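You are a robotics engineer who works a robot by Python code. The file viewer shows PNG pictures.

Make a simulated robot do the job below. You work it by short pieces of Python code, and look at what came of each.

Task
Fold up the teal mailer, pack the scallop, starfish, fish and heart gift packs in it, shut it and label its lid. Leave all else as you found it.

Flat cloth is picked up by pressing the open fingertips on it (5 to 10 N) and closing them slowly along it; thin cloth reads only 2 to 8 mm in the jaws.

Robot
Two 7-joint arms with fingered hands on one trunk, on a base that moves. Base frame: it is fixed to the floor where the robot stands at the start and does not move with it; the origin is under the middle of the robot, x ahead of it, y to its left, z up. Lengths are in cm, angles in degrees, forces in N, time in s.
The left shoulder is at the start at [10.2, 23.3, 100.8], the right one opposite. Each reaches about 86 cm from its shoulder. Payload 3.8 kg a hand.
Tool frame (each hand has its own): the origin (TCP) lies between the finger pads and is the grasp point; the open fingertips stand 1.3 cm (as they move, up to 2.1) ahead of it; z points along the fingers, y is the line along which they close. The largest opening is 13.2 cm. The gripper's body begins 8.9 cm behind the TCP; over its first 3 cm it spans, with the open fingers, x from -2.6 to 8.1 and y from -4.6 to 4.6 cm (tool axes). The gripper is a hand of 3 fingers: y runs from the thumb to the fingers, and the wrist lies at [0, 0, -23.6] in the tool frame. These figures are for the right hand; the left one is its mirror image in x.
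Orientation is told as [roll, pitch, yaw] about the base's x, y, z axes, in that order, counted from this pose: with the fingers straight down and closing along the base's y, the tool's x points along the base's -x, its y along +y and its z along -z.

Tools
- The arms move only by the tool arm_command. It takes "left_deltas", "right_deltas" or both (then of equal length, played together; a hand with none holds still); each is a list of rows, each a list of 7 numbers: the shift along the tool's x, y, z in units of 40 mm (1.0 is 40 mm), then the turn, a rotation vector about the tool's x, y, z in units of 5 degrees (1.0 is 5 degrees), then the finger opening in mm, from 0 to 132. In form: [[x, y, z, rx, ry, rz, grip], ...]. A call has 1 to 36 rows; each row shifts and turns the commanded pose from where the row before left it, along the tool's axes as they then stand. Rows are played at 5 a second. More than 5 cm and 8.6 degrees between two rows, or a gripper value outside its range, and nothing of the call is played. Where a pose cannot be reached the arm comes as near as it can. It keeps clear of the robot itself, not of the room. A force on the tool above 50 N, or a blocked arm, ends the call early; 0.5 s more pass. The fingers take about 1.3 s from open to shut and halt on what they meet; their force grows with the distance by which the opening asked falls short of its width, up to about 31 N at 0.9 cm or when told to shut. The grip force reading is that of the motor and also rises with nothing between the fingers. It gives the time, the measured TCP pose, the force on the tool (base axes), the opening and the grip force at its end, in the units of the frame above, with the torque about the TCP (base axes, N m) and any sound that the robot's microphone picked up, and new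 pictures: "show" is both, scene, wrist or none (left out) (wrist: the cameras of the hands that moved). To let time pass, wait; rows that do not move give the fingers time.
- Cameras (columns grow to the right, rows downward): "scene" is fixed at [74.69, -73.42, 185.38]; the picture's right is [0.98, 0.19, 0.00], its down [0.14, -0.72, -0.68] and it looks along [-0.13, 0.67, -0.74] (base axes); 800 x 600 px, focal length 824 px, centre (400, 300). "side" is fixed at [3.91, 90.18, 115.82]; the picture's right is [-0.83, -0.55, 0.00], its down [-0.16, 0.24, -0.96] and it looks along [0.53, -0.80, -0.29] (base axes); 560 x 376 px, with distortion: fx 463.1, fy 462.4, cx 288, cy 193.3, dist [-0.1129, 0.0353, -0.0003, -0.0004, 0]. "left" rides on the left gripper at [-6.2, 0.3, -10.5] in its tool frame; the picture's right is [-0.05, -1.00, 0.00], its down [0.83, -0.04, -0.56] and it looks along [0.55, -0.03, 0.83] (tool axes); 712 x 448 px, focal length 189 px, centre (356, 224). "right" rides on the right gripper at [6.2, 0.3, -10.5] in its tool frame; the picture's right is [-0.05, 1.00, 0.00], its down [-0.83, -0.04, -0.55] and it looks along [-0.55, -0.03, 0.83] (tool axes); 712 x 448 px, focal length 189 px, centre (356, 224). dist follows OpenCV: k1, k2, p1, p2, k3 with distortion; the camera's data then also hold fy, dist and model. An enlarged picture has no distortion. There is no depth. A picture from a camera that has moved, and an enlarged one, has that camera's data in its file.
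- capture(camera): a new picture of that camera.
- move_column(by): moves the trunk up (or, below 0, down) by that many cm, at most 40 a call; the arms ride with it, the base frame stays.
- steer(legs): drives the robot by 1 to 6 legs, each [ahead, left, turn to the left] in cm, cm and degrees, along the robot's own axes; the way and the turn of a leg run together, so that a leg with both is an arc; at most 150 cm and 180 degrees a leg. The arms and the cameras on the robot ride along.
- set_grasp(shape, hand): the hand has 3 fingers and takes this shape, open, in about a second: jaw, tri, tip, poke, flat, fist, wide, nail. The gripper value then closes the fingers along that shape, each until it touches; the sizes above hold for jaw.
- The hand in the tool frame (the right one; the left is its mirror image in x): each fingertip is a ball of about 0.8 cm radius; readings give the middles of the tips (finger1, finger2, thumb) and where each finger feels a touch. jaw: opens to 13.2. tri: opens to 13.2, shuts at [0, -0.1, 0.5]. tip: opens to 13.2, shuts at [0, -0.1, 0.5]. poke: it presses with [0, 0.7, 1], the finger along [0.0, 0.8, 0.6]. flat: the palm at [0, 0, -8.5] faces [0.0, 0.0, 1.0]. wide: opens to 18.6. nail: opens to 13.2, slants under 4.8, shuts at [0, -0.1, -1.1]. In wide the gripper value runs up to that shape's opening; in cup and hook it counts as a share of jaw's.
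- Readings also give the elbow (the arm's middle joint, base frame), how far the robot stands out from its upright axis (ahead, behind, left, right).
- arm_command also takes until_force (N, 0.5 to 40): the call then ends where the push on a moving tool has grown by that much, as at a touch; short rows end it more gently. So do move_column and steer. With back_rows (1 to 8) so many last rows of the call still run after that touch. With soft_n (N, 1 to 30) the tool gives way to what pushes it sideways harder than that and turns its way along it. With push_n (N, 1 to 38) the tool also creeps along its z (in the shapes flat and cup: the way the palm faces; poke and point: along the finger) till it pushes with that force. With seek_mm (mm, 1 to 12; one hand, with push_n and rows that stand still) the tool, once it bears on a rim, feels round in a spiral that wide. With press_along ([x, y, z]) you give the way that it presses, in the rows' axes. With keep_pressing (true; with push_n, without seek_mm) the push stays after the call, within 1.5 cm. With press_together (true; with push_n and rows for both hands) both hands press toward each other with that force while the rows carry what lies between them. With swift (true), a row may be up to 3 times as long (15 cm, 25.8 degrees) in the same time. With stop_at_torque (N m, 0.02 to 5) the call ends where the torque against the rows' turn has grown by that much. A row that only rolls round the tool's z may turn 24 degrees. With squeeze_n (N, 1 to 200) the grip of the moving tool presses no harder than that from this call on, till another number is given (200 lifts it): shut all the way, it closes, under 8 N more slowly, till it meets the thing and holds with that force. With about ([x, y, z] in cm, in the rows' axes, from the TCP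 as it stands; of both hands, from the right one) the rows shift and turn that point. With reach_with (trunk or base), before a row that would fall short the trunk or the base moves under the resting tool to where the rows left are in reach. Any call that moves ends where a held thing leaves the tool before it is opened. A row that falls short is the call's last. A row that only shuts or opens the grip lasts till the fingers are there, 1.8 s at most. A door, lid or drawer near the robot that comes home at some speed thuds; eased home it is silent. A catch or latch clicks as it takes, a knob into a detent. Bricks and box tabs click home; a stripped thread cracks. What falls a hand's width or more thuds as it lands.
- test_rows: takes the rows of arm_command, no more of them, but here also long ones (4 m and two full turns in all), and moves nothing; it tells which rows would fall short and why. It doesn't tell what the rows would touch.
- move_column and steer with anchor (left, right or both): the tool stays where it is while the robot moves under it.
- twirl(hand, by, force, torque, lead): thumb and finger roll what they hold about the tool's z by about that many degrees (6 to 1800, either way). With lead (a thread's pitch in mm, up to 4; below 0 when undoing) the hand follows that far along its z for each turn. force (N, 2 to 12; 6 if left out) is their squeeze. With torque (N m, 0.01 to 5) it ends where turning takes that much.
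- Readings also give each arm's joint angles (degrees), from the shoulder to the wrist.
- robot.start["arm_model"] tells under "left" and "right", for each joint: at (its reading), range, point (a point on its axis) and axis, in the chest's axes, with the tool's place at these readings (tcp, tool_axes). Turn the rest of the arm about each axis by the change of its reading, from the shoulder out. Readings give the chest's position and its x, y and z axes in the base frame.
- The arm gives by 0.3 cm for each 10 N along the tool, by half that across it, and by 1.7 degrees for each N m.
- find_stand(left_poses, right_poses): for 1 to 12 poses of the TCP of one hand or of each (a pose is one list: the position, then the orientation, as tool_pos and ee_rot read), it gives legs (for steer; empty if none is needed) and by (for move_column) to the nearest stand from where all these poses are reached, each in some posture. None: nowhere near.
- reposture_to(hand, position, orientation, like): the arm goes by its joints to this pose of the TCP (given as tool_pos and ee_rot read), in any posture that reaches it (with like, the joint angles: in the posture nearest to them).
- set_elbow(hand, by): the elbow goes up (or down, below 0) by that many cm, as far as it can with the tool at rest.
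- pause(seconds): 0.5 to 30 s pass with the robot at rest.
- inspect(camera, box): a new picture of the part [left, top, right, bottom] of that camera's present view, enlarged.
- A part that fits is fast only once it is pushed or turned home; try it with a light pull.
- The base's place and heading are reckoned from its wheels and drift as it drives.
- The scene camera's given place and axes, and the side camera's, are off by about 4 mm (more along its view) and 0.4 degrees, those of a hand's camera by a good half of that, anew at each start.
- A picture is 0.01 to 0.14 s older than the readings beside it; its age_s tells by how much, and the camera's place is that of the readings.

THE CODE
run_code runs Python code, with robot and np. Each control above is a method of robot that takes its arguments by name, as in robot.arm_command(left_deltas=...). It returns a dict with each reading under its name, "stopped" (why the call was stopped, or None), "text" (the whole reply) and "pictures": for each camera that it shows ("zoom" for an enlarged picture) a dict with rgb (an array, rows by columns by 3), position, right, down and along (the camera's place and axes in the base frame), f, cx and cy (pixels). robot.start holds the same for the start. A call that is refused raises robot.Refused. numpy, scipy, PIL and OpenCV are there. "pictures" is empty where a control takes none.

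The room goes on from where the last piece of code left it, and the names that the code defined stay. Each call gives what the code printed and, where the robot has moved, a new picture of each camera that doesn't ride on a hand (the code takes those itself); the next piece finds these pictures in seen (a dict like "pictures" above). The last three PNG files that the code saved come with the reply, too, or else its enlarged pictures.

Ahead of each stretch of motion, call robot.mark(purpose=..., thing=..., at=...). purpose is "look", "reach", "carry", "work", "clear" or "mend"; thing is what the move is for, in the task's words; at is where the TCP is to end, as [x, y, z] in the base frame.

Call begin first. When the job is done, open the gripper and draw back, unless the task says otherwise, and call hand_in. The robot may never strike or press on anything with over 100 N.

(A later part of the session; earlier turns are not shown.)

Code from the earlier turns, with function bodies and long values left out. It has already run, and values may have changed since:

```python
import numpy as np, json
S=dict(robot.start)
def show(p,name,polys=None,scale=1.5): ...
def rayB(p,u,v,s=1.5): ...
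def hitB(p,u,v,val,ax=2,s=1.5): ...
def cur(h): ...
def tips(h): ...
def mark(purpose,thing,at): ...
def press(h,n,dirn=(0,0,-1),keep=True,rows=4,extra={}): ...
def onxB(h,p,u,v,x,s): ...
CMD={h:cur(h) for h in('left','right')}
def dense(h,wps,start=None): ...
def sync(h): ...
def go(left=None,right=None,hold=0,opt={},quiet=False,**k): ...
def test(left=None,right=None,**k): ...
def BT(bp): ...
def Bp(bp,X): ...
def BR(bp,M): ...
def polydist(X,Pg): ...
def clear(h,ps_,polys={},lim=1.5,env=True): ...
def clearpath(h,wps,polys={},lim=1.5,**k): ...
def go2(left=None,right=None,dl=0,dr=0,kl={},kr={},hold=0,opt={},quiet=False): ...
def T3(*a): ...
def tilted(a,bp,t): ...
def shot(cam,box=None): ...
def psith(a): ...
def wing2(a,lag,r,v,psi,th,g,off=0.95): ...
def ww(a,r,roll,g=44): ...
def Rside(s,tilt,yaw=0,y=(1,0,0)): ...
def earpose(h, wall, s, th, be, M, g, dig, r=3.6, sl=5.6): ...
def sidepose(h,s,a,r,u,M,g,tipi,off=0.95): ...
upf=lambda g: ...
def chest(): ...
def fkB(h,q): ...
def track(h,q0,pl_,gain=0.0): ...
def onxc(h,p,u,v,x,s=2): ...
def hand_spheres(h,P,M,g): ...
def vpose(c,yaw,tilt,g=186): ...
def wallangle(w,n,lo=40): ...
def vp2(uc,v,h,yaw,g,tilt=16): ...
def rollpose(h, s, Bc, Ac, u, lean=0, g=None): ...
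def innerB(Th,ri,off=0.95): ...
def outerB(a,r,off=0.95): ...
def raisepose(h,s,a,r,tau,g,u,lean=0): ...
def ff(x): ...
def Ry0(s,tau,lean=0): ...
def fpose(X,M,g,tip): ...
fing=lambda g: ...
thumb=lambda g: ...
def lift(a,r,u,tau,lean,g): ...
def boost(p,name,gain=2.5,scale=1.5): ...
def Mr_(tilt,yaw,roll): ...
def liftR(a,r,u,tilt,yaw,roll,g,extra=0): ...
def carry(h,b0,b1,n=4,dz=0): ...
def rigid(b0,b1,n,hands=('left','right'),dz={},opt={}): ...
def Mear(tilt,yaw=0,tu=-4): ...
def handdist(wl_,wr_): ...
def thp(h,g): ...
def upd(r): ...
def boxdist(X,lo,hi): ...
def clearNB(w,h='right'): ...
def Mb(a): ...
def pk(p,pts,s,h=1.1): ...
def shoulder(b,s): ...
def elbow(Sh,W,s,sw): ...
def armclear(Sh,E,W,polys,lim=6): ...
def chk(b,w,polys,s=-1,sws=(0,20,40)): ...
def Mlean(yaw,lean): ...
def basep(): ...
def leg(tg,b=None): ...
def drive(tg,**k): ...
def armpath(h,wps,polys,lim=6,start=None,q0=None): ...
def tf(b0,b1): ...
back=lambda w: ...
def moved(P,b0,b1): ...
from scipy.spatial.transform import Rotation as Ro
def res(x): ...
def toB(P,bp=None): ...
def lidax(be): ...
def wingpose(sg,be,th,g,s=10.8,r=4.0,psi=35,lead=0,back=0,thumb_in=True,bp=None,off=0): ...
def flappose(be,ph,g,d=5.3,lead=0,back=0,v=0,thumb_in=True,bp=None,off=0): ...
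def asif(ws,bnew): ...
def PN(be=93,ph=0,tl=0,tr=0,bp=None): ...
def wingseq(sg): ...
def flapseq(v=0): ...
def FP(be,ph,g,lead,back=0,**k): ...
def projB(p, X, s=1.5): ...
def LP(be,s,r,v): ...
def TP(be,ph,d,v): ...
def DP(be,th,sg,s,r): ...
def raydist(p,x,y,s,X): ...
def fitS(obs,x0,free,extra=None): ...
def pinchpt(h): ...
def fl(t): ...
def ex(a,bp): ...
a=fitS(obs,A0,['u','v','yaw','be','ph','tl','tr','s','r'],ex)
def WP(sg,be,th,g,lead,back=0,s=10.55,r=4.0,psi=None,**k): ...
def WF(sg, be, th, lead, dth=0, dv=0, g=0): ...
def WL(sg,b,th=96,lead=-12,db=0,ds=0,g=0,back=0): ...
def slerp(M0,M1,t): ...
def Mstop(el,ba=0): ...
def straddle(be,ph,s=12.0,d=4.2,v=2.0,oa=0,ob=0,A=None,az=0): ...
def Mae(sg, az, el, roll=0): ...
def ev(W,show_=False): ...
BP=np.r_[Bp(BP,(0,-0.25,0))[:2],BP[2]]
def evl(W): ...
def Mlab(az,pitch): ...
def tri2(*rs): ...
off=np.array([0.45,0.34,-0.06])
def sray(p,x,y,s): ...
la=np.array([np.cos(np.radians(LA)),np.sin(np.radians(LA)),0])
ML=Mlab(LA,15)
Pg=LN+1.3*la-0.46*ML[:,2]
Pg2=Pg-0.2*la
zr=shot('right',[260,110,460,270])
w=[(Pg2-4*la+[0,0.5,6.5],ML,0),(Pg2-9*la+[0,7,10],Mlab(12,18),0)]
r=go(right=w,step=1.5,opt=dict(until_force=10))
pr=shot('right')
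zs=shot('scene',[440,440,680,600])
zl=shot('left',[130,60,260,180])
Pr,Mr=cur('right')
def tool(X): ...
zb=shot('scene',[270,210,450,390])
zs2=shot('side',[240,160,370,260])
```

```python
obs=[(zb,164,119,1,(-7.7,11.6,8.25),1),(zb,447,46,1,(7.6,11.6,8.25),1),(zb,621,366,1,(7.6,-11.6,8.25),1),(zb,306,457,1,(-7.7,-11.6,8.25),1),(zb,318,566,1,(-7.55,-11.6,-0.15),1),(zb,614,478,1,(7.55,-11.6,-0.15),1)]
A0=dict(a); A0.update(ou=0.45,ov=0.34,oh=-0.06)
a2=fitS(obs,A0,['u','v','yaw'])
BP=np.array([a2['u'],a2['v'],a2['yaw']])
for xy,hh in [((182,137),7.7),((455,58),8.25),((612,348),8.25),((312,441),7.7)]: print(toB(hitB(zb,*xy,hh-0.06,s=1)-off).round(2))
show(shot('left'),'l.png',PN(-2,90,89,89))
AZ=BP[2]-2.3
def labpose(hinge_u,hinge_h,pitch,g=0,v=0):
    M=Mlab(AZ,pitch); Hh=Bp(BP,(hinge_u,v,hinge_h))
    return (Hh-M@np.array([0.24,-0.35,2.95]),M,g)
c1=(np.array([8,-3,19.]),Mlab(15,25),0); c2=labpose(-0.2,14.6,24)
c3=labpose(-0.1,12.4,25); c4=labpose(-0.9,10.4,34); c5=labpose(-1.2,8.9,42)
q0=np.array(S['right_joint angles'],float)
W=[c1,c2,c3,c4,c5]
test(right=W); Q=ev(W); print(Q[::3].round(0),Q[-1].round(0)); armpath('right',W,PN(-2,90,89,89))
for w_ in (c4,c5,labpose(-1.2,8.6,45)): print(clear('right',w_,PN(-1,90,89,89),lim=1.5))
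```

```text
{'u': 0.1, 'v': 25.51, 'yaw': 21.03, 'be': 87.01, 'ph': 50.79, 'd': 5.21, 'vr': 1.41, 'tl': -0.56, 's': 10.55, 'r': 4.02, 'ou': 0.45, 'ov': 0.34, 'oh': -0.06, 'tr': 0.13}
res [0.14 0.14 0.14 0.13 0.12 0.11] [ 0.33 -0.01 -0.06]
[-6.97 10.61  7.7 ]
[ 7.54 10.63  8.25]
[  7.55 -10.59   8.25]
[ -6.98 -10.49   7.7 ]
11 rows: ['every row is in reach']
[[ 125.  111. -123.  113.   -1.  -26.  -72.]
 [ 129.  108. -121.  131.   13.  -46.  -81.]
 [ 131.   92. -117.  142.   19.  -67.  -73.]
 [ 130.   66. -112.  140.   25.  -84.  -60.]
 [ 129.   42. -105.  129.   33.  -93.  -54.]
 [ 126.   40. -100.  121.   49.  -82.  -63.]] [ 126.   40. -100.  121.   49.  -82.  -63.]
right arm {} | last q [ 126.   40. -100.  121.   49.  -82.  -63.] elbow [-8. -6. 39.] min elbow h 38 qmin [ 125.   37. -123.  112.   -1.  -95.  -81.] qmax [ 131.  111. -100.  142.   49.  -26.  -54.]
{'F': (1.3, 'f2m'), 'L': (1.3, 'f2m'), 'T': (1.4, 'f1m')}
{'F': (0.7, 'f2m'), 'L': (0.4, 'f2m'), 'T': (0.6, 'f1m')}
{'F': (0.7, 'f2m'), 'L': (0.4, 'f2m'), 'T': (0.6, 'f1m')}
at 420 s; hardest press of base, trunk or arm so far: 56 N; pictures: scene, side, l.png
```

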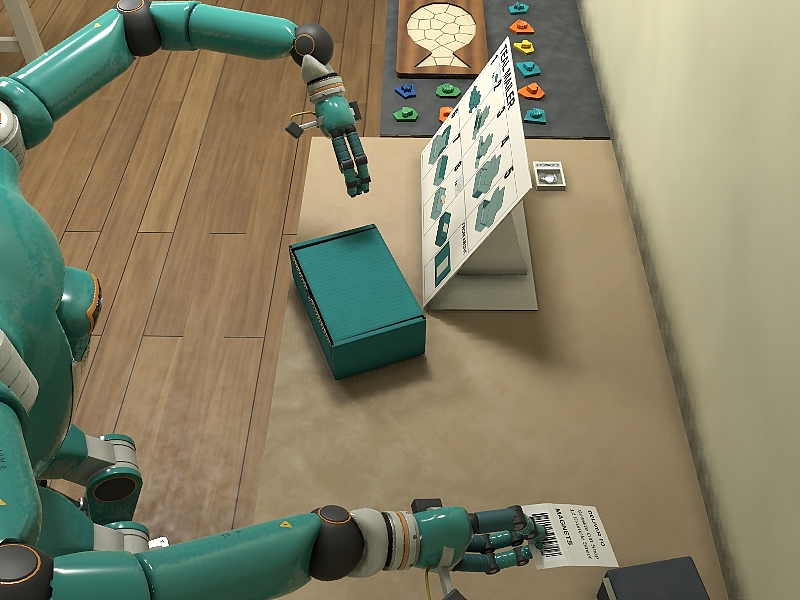

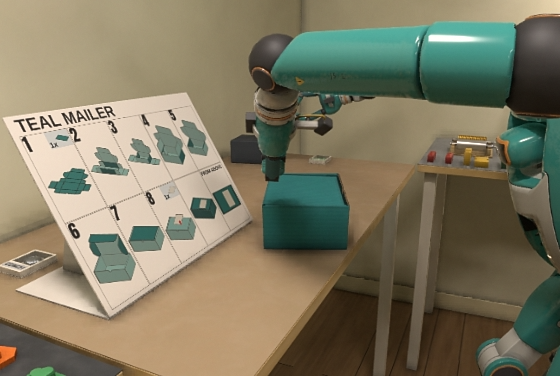

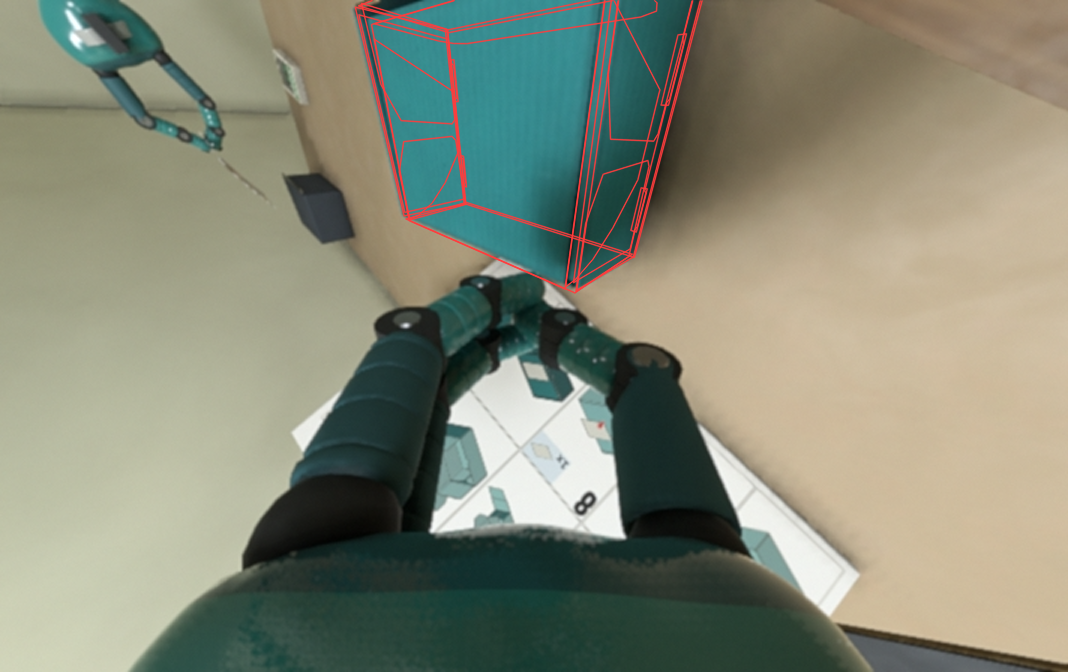

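```python
c1=(np.array([11,-2,19.]),Mlab(15,24),0); c2=labpose(-0.5,14.3,24)
test(right=[c1,c2])
mark('carry','label',labpose(-1.5,8.8,42)[0])
r=go(right=[c1,c2],step=3.0,smooth=0)
zb=shot('scene',[270,210,450,390]); show(zb,'zb.png',None,1.0)
pl=shot('left'); show(pl,'l.png',None)
pr=shot('right'); show(pr,'r.png',PN(-2,90,89,89))
```

```text
9 rows: ['every row is in reach']
right 18 rows; off by [-0.07  0.03 -0.13] 1.0 deg
stopped: None
   right_touch: [[1.17, 0.03, 0.46], [-1.09, -0.16, 0.39], [-0.02, -0.13, 0.36]]
   right joints allow a turn about the tool's z of: [330.0, -160.0]
   hardest press of base, trunk or arm so far: 56 N
   stops so far: 1
left [-0.04 40.28 15.1 ] z [ 0.31 -0.6  -0.74] y [ 0.25 -0.7   0.67] F [-0.55 -0.2   0.  ] T [-0.   -0.02  0.01] open 0.02 gf 24.4 q [103  68 -74  80 130 -61 -61] elb [-36.73  60.1   32.72]
right [-3.2  24.67 15.05] z [ 0.86  0.3  -0.42] y [-0.39 -0.14 -0.91] F [ 0.49 -0.09  0.3 ] T [-0.01 -0.03  0.04] open 0.0 gf 14.9 q [ 128   37 -104  126   34  -94  -54] elb [-8.94 -3.95 39.65]
at 424 s; hardest press of base, trunk or arm so far: 56 N; pictures: scene, side, zb.png, l.png, r.png
```

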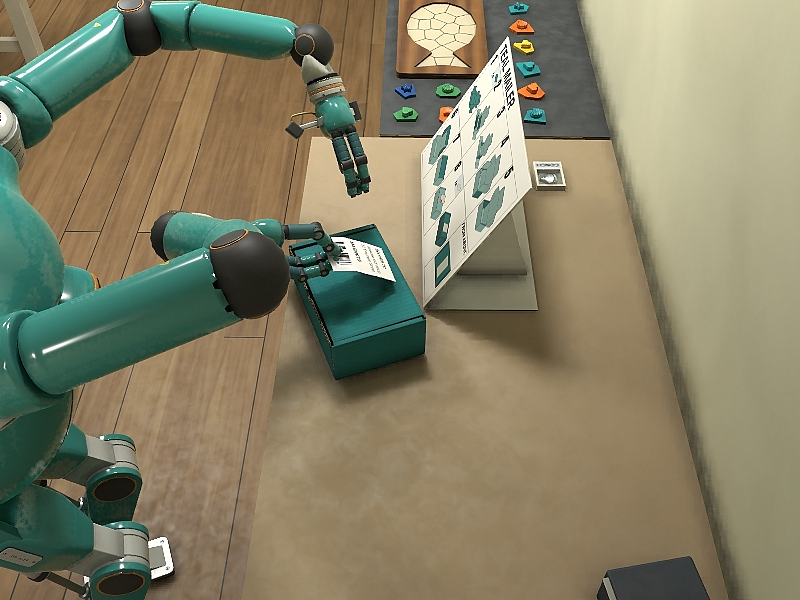

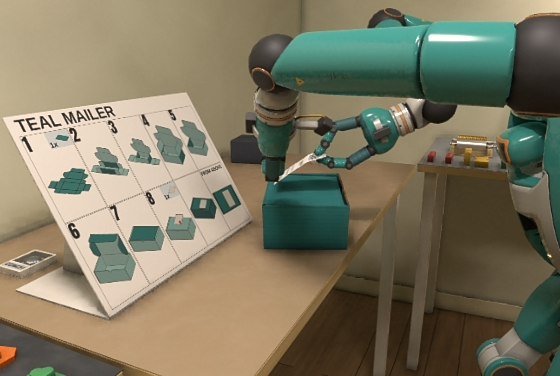

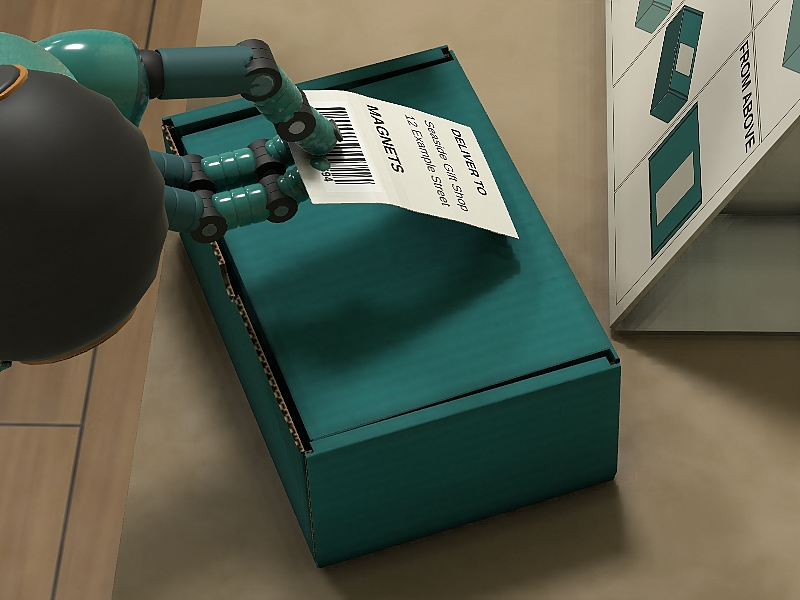

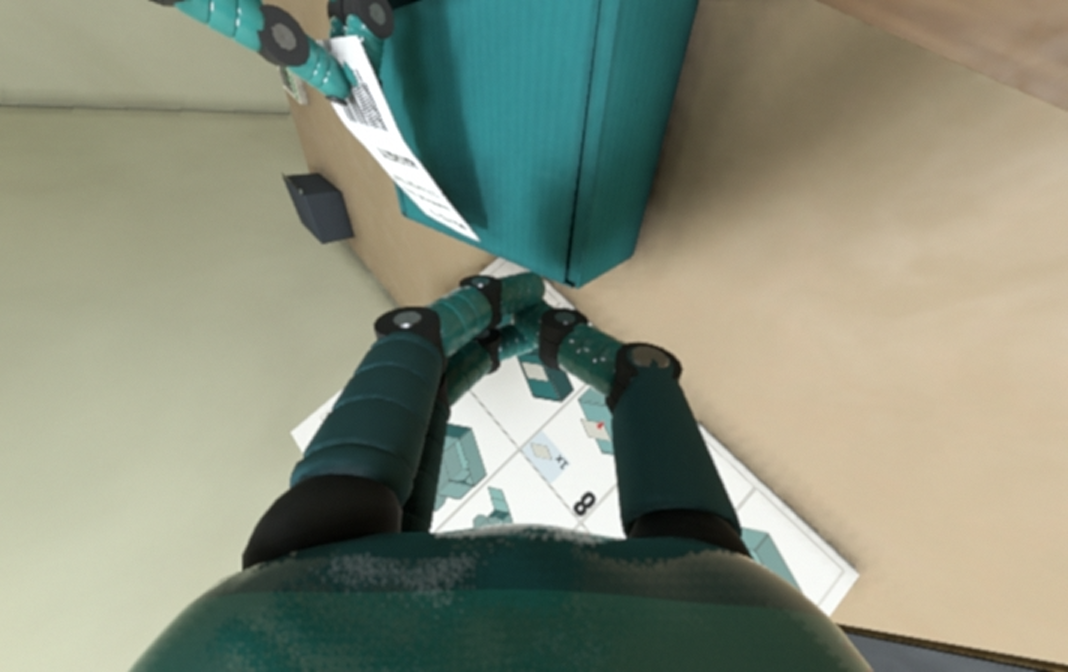

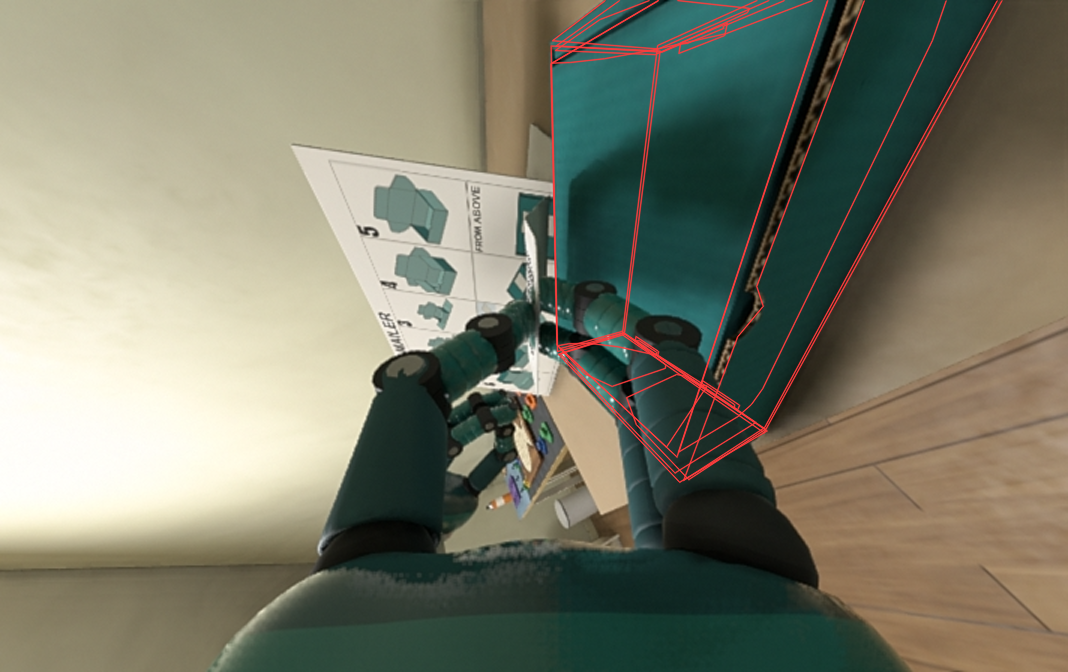

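```python
Pr,Mr=cur('right')
for nm,rs in [('farL',[sray(zb,469,126,1),rayB(pl,479,240,1.5)]),('farR',[sray(zb,518,238,1),rayB(pr,549,196,1.5)]),('farR2',[sray(zb,518,238,1),rayB(pl,422,211,1.5)]),
              ('nearL',[sray(zb,303,90,1),rayB(pl,358,37,1.5)]),('nearR',[sray(zb,311,204,1),rayB(pl,328,40,1.5)]),('hingeR',[sray(zb,394,204,1),rayB(pr,525,219,1.5)])]:
    X,e=tri2(*rs); print(nm,toB(X).round(2),tool(X).round(2),e)
for hh in (9.7,10.0,10.3): print(hh,toB(hitB(zb,469,126,hh-0.06,s=1)-off).round(2),toB(hitB(zb,518,238,hh-0.06,s=1)-off).round(2))
```

```text
farL [ 5.82  3.85 10.08] [-3.76  0.68 10.32] [0.03, 0.03]
farR [ 5.63 -3.46  9.5 ] [ 3.55  1.23 10.62] [0.09, 0.09]
farR2 [ 5.4  -3.97  9.92] [ 4.06  0.94 10.26] [0.04, 0.04]
nearL [-3.07  3.73 15.39] [-3.33 -0.41  0.04] [0.7, 0.7]
nearR [-4.14 -2.42 14.19] [ 2.84  1.07 -0.24] [0.12, 0.12]
hingeR [-0.36 -3.32 13.83] [ 3.62 -0.19  3.36] [0.09, 0.09]
9.7 [5.98 4.24 9.7 ] [ 5.52 -3.75  9.7 ]
10.0 [ 5.88  3.94 10.  ] [ 5.41 -4.03 10.  ]
10.3 [ 5.78  3.64 10.3 ] [ 5.31 -4.3  10.3 ]
at 424 s; hardest press of base, trunk or arm so far: 56 N; pictures: none, as the robot has not moved
```

```python
AZ=BP[2]-1.1
def lp(ga,pitch): 
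    return labpose(5.95-7.5*np.cos(np.radians(ga)),8.3+7.5*np.sin(np.radians(ga)),pitch,v=-0.1)
W=[lp(35,24),lp(25,26),lp(15,31),lp(8,38),lp(4,43)]
for w_ in W[2:]: print(clear('right',w_,PN(-2,90,89,89),lim=1.5))
test(right=W)
r=go(right=W,step=0.7,deg=4,opt=dict(until_force=3))
print([l for l in r['text'].split('\n') if 'hear' in l or 'sound' in l])
zb=shot('scene',[270,210,450,390]); show(zb,'zb.png',None,1.0)
pl=shot('left'); show(pl,'l.png',None)
zs2=shot('side',[250,130,380,220]); show(zs2,'zs2.png',None,1.5)
```

```text
{'F': (0.9, 'f2m'), 'L': (1.1, 'f2m'), 'T': (1.1, 'f1m')}
{'F': (0.7, 'f2m'), 'L': (0.8, 'f2m'), 'T': (0.9, 'f1m')}
{'F': (0.7, 'f2m'), 'L': (0.7, 'f2m'), 'T': (0.8, 'f1m')}
2 rows: ['every row is in reach']
right 9 rows; off by [ 0.09 -0.04 -0.11] 1.2 deg
stopped: None
   right_touch: [[1.27, -0.02, 0.41], [-1.09, -0.06, 0.39], [-0.03, -0.11, 0.44]]
   right joints allow a turn about the tool's z of: [340.0, -150.0]
   hardest press of base, trunk or arm so far: 56 N
   stops so far: 1
left [ 0.13 40.41 15.06] z [ 0.31 -0.6  -0.74] y [ 0.25 -0.7   0.67] F [-1.08  0.21 -0.2 ] T [ 0.03  0.03 -0.03] open 0.02 gf 25.3 q [103  68 -74  80 130 -61 -61] elb [-36.73  60.1   32.72]
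right [-3.54 24.23 10.47] z [ 0.67  0.25 -0.69] y [-0.65 -0.25 -0.72] F [-0.39  0.07  0.4 ] T [ 0.01  0.02 -0.01] open 0.0 gf 14.8 q [126  42 -99 121  50 -80 -66] elb [-8.61 -6.82 39.25]
[]
at 427 s; hardest press of base, trunk or arm so far: 56 N; pictures: scene, side, zb.png, l.png, zs2.png
```

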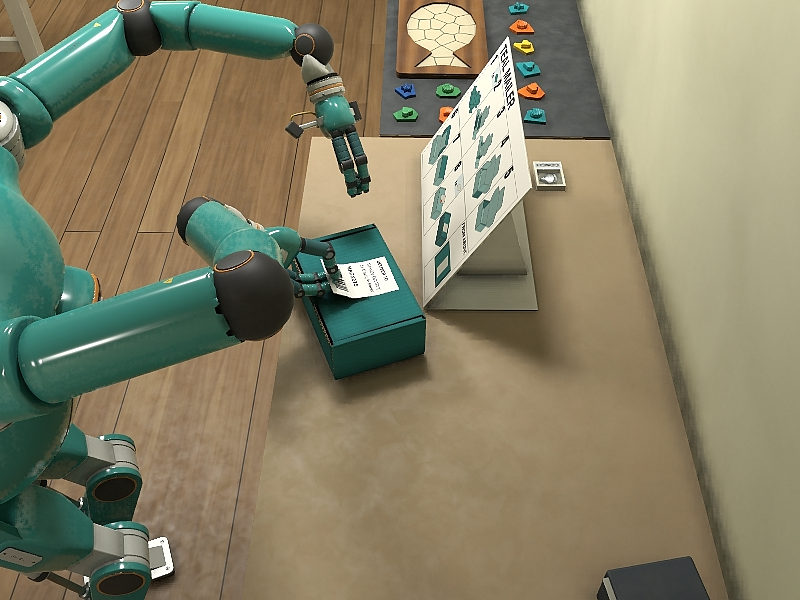

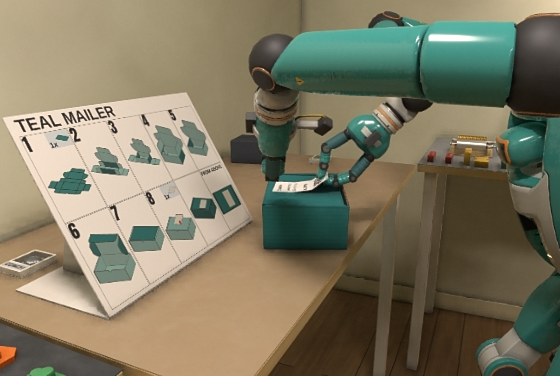

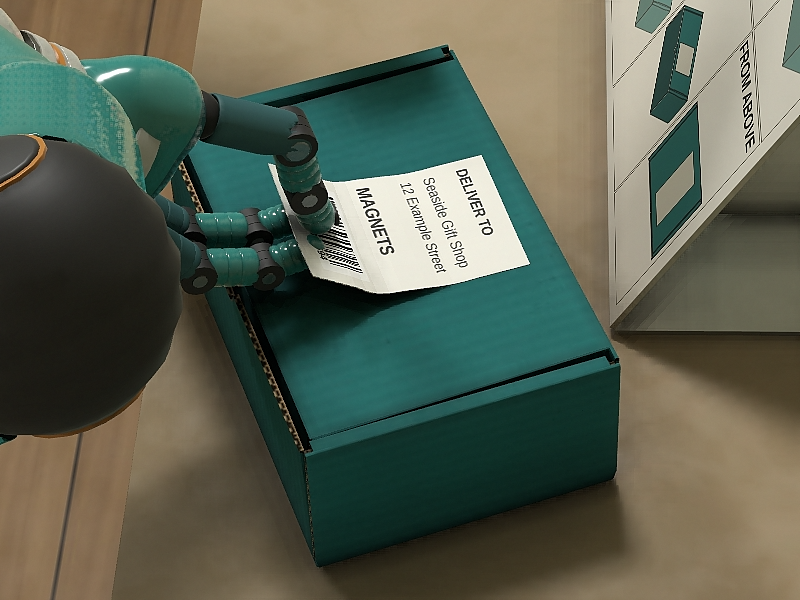

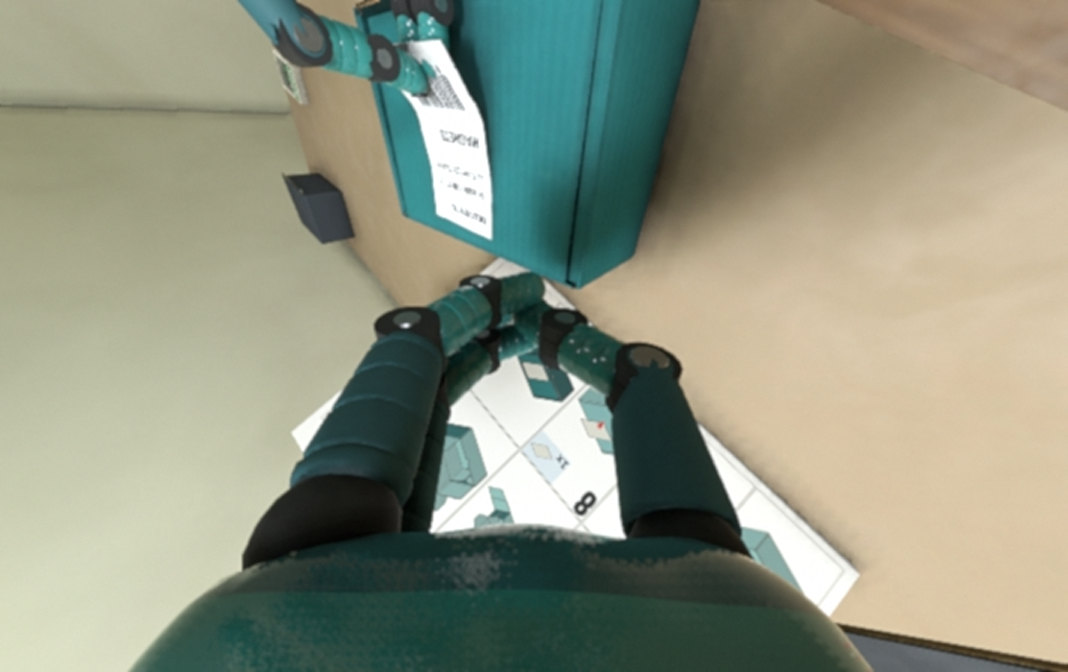

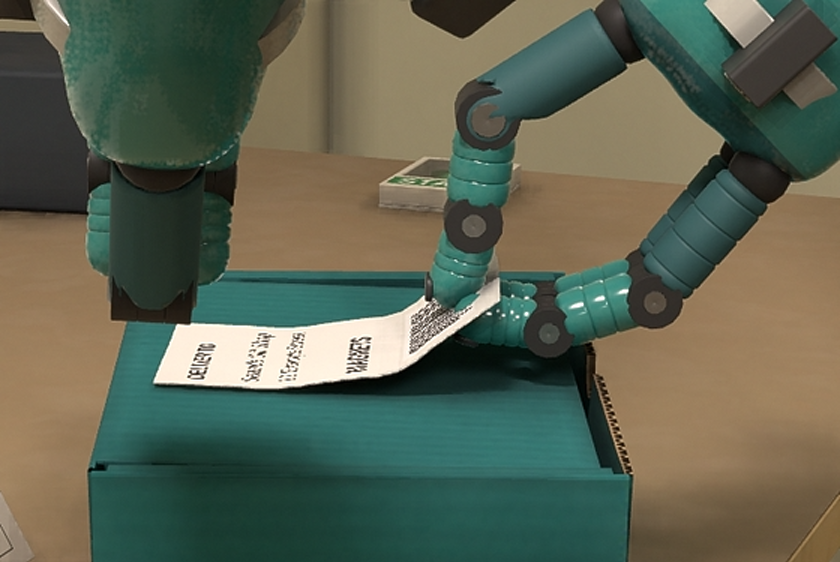

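```python
print(toB(hitB(zb,482,155,8.2,s=1)-off).round(2),toB(hitB(zb,529,263,8.2,s=1)-off).round(2))
MP=Mstop(62,-4)
def dab(u,h,v=0,M=None):
    M=MP if M is None else M
    tip=np.array([0,-0.55,0.4])
    return (Bp(BP,(u,v,h+0.82))-M@tip,M,0)
d0=dab(4.1,10.2); d1=dab(4.1,7.6)
rp=(cur('right')[0],cur('right')[1],0)
print(handdist(d0,rp),handdist(d1,rp),handdist(dab(0.4,8.1),rp)); test(left=[d0,d1]); print(clear('left',dab(4.1,8.2),PN(-2,90,89,89),lim=2.5))
armpath('left',[d0,d1],{})
```

```text
[6.36 3.49 8.26] [ 5.9  -4.18  8.26]
(3.4, 'cam', 'thp') (2.0, 'cam', 'thp') (0.6, 'f1p', 'thp')
3 rows: ['every row is in reach']
{'B': (2.1, 'f2tip'), 'L': (-0.0, 'thtip')}
left arm {} | last q [113.  46. -86.  76. 114. -57. -38.] elbow [-27.  51.  34.] min elbow h 33 qmin [106.  46. -86.  76. 114. -60. -55.] qmax [115.  64. -77.  81. 125. -57. -38.]
at 427 s; hardest press of base, trunk or arm so far: 56 N; pictures: scene, side
```

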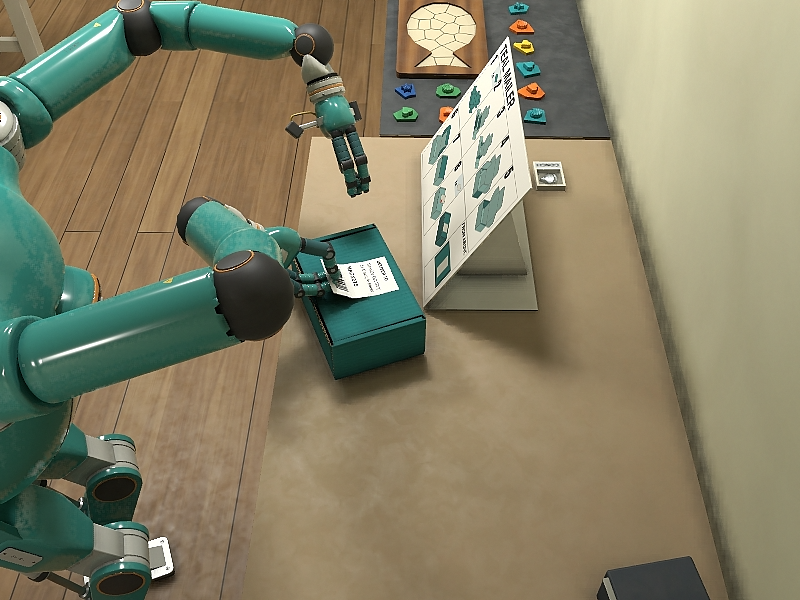

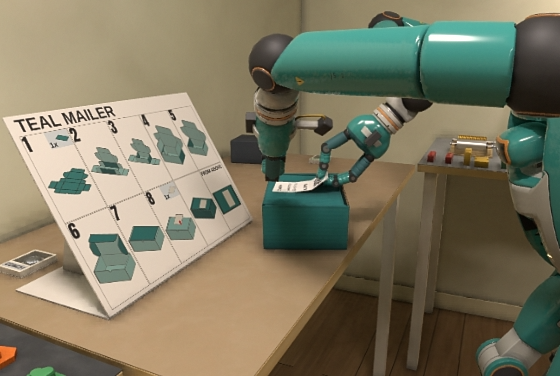

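```python
P0,M0=CMD['right']; Rz=Ro.from_euler('z',3,degrees=True).as_matrix(); c_=Bp(BP,(-2.5,0,0))
Pn_=c_+Rz@(P0-c_)+BR(BP,np.eye(3))@np.array([-0.15,0,0])
MP=Mstop(56,-2); d0=dab(4.2,10.0); d1=dab(4.2,7.5)
print(handdist(d1,(Pn_,Rz@M0,0)))
mark('reach','label',d0[0])
r=go(left=[d0],right=[(Pn_,Rz@M0,0)],step=2.2)
zb=shot('scene',[270,210,450,390]); show(zb,'zb.png',None,1.0)
```

```text
(3.1, 'cam', 'thp')
left 7 rows; off by [ 0.08 -0.02  0.12] 0.5 deg
right 7 rows; off by [-0.08 -0.18 -0.05] 1.2 deg
stopped: None
   right_touch: [[1.23, 0.01, 0.45], [-1.1, -0.07, 0.43], [0.02, -0.03, 0.54]]
   left joints allow a turn about the tool's z of: [130.0, -240.0]
   right joints allow a turn about the tool's z of: [340.0, -150.0]
   hardest press of base, trunk or arm so far: 56 N
   stops so far: 1
left [ 4.17 26.77 11.58] z [ 0.24 -0.51 -0.83] y [ 0.3  -0.77  0.56] F [0.35 0.24 0.2 ] T [ 0.01 -0.    0.01] open 0.02 gf 25.1 q [111  48 -83  75 119 -57 -43] elb [-28.07  52.09  33.47]
right [-3.83 23.97 10.53] z [ 0.66  0.28 -0.7 ] y [-0.64 -0.28 -0.72] F [ 1.76  0.68 -0.5 ] T [ 0.01 -0.01 -0.02] open 0.0 gf 15.3 q [ 125   43 -100  122   49  -78  -67] elb [-8.39 -7.43 39.45]
at 429 s; hardest press of base, trunk or arm so far: 56 N; pictures: scene, side, zb.png
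```

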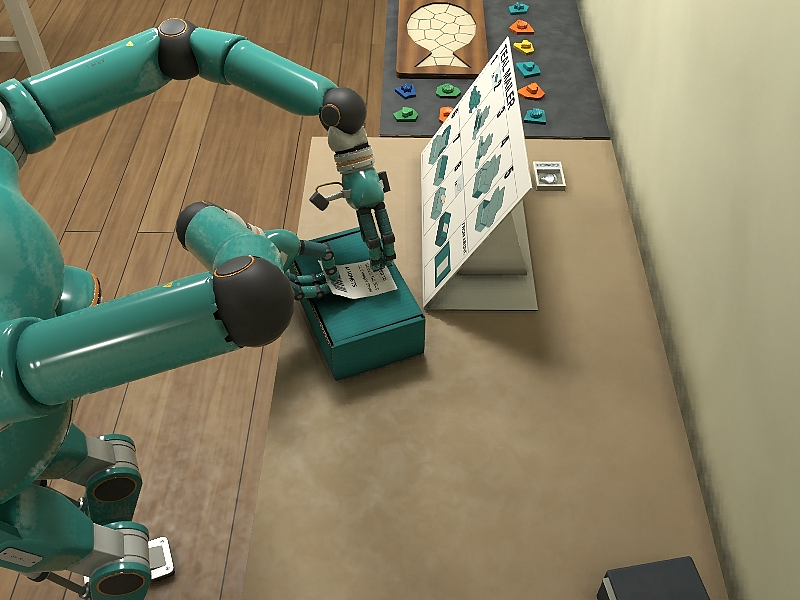

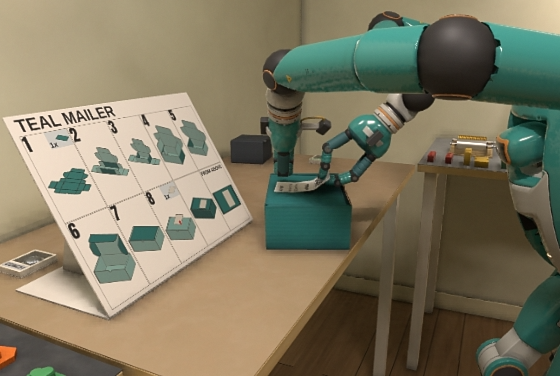

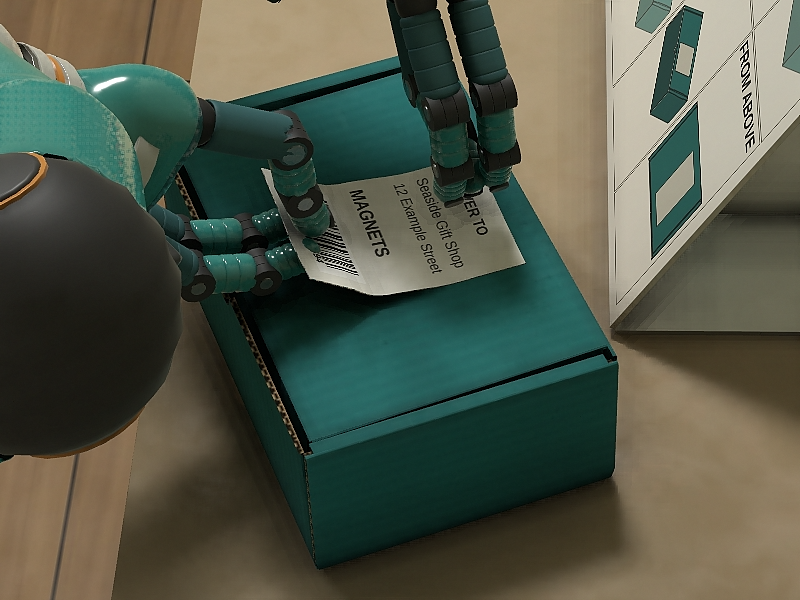

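```python
mark('work','label',dab(4.2,8.2)[0])
r=go(left=[d1],step=0.4,opt=dict(until_force=7))
print(toB(tips('left')[2]))
r=press('left',6,keep=True)
P0,M0=CMD['right']; ub=BR(BP,np.eye(3))[:,0]
o1=(P0-0.75*M0[:,1],M0,16); o2=(o1[0]-3.9*ub+[0,0,2.0],M0,18); o3=(o2[0]-2.5*ub+BR(BP,np.eye(3))[:,1]*-9+[0,0,4],Mlab(AZ,48),25)
test(right=[o1,o2,o3])
mark('clear','label',o3[0])
r=go(right=[o1],hold=1,quiet=True); print(r['right_opening'],r['right_ft_force'],r['left_ft_force'])
r=go(right=[o2],step=1.0,opt=dict(until_force=5))
zb=shot('scene',[270,210,450,390]); show(zb,'zb.png',None,1.0)
zs2=shot('side',[250,130,380,220]); show(zs2,'zs2.png',None,1.5)
```

```text
left 7 rows; off by [ 0.25 -0.14  0.25] 0.6 deg
stopped: None
   right_touch: [[1.12, 0.01, 0.39], [-1.07, -0.09, 0.45], [0.04, -0.15, 0.46]]
   left joints allow a turn about the tool's z of: [130.0, -240.0]
   hardest press of base, trunk or arm so far: 56 N
   stops so far: 1
left [ 4.35 26.66  9.21] z [ 0.24 -0.51 -0.83] y [ 0.3  -0.77  0.56] F [-1.22  0.03  4.1 ] T [0.01 0.01 0.01] open 0.02 gf 9.0 q [109  47 -82  75 118 -55 -44] elb [-27.9   52.47  32.07]
right [-3.87 23.99 10.56] z [ 0.66  0.28 -0.7 ] y [-0.64 -0.28 -0.72] F [ 1.31 -0.05 -0.2 ] T [ 0.02 -0.02 -0.04] open 0.0 gf 14.9 q [ 125   43 -100  122   49  -78  -67] elb [-8.43 -7.33 39.62]
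[ 4.41 -0.46  9.07]
stopped: None
   left_mean force: [-1.28, 0.24, 5.42]
   left_still pressing with: 6
   right_mean force: [1.09, 0.3, -0.3]
   right_touch: [[1.26, -0.02, 0.44], [-1.16, -0.09, 0.46], [-0.02, -0.13, 0.54]]
   left joints allow a turn about the tool's z of: [130.0, -240.0]
   hardest press of base, trunk or arm so far: 56 N
   stops so far: 1
left [ 4.34 26.67  9.21] z [ 0.24 -0.51 -0.83] y [ 0.3  -0.77  0.56] F [-1.16  0.83  5.5 ] T [-0.01 -0.02 -0.01] open 0.02 gf 14.0 q [109  47 -83  75 118 -55 -44] elb [-27.9   52.47  32.07]
right [-3.88 24.   10.58] z [ 0.66  0.28 -0.7 ] y [-0.64 -0.28 -0.72] F [ 1.2  -0.64  0.4 ] T [ 0.   -0.05 -0.04] open 0.0 gf 15.5 q [ 125   43 -100  122   49  -78  -67] elb [-8.43 -7.33 39.62]
4 rows: ['every row is in reach']
1.74 [-0.6, -0.7, 0.2] [-2.2, 0.7, 6.8]
right 5 rows; off by [-0.04 -0.09 -0.21] 1.1 deg
stopped: None
   left_still pressing with: 6
   right joints allow a turn about the tool's z of: [270.0, -140.0]
   hardest press of base, trunk or arm so far: 56 N
   stops so far: 1
left [ 4.37 26.66  9.2 ] z [ 0.24 -0.51 -0.83] y [ 0.3  -0.77  0.56] F [-0.28  0.15  4.9 ] T [-0.05  0.01  0.  ] open 0.02 gf 5.1 q [109  47 -82  75 118 -55 -44] elb [-27.72  52.33  31.98]
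right [-6.96 22.86 12.92] z [ 0.66  0.28 -0.69] y [-0.64 -0.28 -0.72] F [-0.39 -0.44  0.  ] T [-0.01  0.02 -0.01] open 1.62 gf 0.0 q [129  44 -98 129  53 -82 -64] elb [-9.1  -7.71 41.39]
at 436 s; hardest press of base, trunk or arm so far: 56 N; pictures: scene, side, zb.png, zs2.png
```

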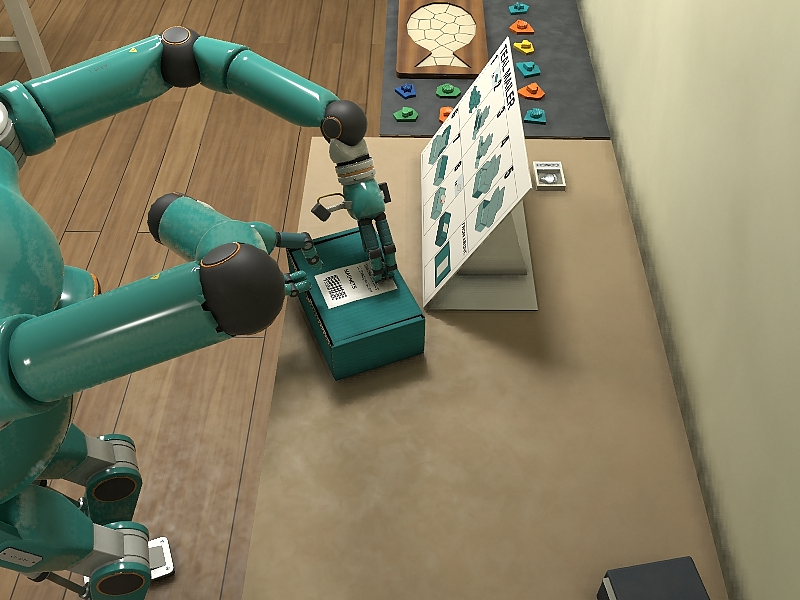

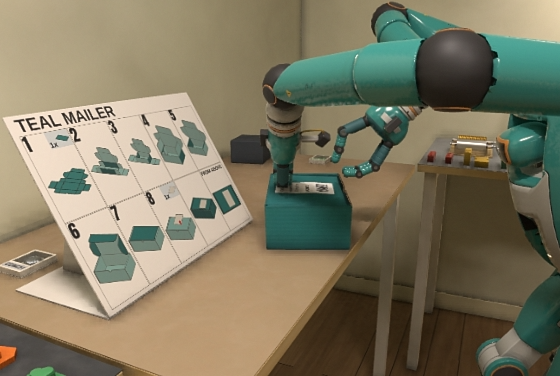

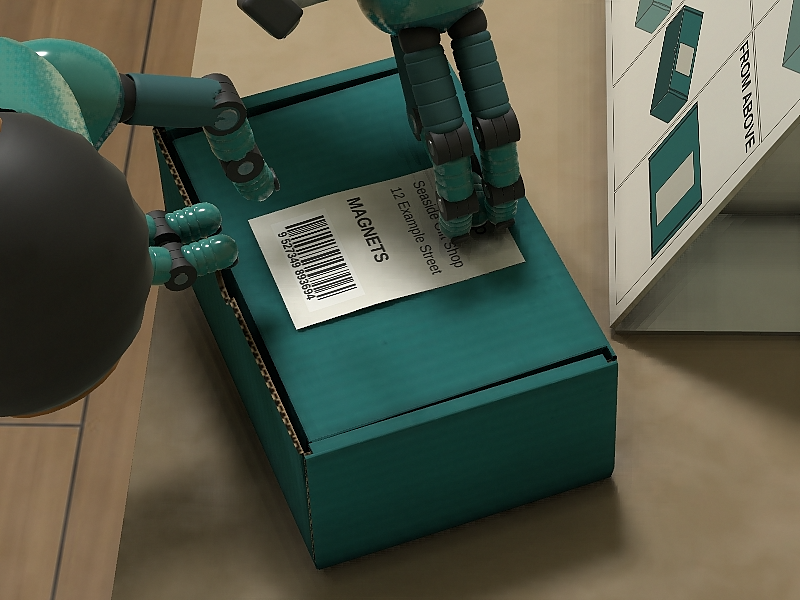

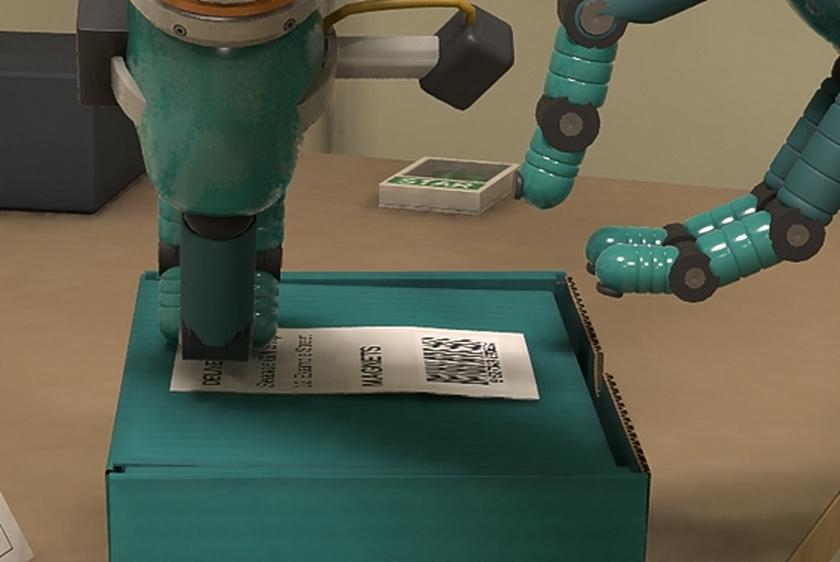

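```python
o3=(Bp(BP,(-5,-22,18)),Mlab(8,58),40)
q0=np.array(S['right_joint angles'],float)
test(right=[o3]); print(ev([o3])[-1].round(0))
mark('clear','label',o3[0])
r=go(right=[o3],step=3.2,quiet=True); print(r['stopped'])
for u_,h_ in ((0.3,8.1),(-3.5,7.9)):
    mark('work','label',dab(u_,h_)[0])
    pu=toB(cur('left')[0])[0]
    r=go(left=[dab(pu-0.8,h_+0.9,v=-0.2),dab(u_+0.3,h_+0.8,v=-0.2)],step=1.4,quiet=True)
    r=go(left=[dab(u_,h_-1.2,v=-0.2)],step=0.4,opt=dict(until_force=7),quiet=True); print(r['stopped'],r['left_ft_force'],toB(tips('left')[2]))
    r=press('left',7,keep=False)
    zs2=shot('side',[250,130,380,220]); show(zs2,f'zs{int(u_>0)}.png',None,1.5)
zb=shot('scene',[270,210,450,390]); show(zb,'zb.png',None,1.0)
```

```text
4 rows: ['every row is in reach']
[132.  81. -99. 126.  77. -73. -94.]
None
>> stopped: stopped in row 6 (left hand): the force on the tool changed by as much as was asked; the commanded pose now lies on the row's line, as far along as the tool got
stopped in row 6 (left hand): the force on the tool changed by as much as was asked; the commanded pose now lies on the row's line, as far along as the tool got [0.3, 0.1, 1.7] [ 0.61 -0.55  9.02]
stopped: None
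   left_mean force: [-0.25, 0.51, 5.13]
   right_mean force: [-0.06, -0.2, 0.17]
   left joints allow a turn about the tool's z of: [140.0, -230.0]
   hardest press of base, trunk or arm so far: 56 N
   stops so far: 1
left [ 0.79 25.21  9.24] z [ 0.24 -0.51 -0.82] y [ 0.3  -0.77  0.56] F [-0.34  0.88  6.6 ] T [-0.07  0.03 -0.01] open 0.02 gf 5.2 q [110  51 -84  86 115 -51 -36] elb [-29.2   54.17  33.  ]
right [ 3.39  3.08 18.04] z [ 0.51  0.07 -0.85] y [-0.84 -0.13 -0.52] F [ 0.14  0.18 -0.1 ] T [-0.01 -0.04  0.  ] open 3.86 gf 0.0 q [130  81 -97 125  77 -74 -96] elb [-14.1  -27.71  43.1 ]
>> stopped: stopped in row 5 (left hand): the force on the tool changed by as much as was asked; the commanded pose now lies on the row's line, as far along as the tool got
stopped in row 5 (left hand): the force on the tool changed by as much as was asked; the commanded pose now lies on the row's line, as far along as the tool got [0.1, 0.3, 3.2] [-3.34 -0.56  8.99]
stopped: None
   left_mean force: [-0.49, 1.18, 5.29]
   right_mean force: [0.1, -0.13, 0.1]
   left joints allow a turn about the tool's z of: [140.0, -230.0]
   hardest press of base, trunk or arm so far: 56 N
   stops so far: 1
left [-2.91 24.02  9.08] z [ 0.23 -0.51 -0.83] y [ 0.29 -0.77  0.56] F [-0.88  1.8   8.3 ] T [-0.08 -0.01  0.  ] open 0.02 gf 5.1 q [109  55 -85  96 110 -48 -29] elb [-30.72  55.34  33.79]
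right [ 3.37  3.06 18.06] z [ 0.51  0.07 -0.85] y [-0.84 -0.13 -0.52] F [-0.53 -0.1   0.3 ] T [0.   0.   0.01] open 3.86 gf 0.0 q [130  81 -97 125  77 -74 -96] elb [-14.1  -27.71  43.1 ]
at 448 s; hardest press of base, trunk or arm so far: 56 N; pictures: scene, side, zs1.png, zs0.png, zb.png
```

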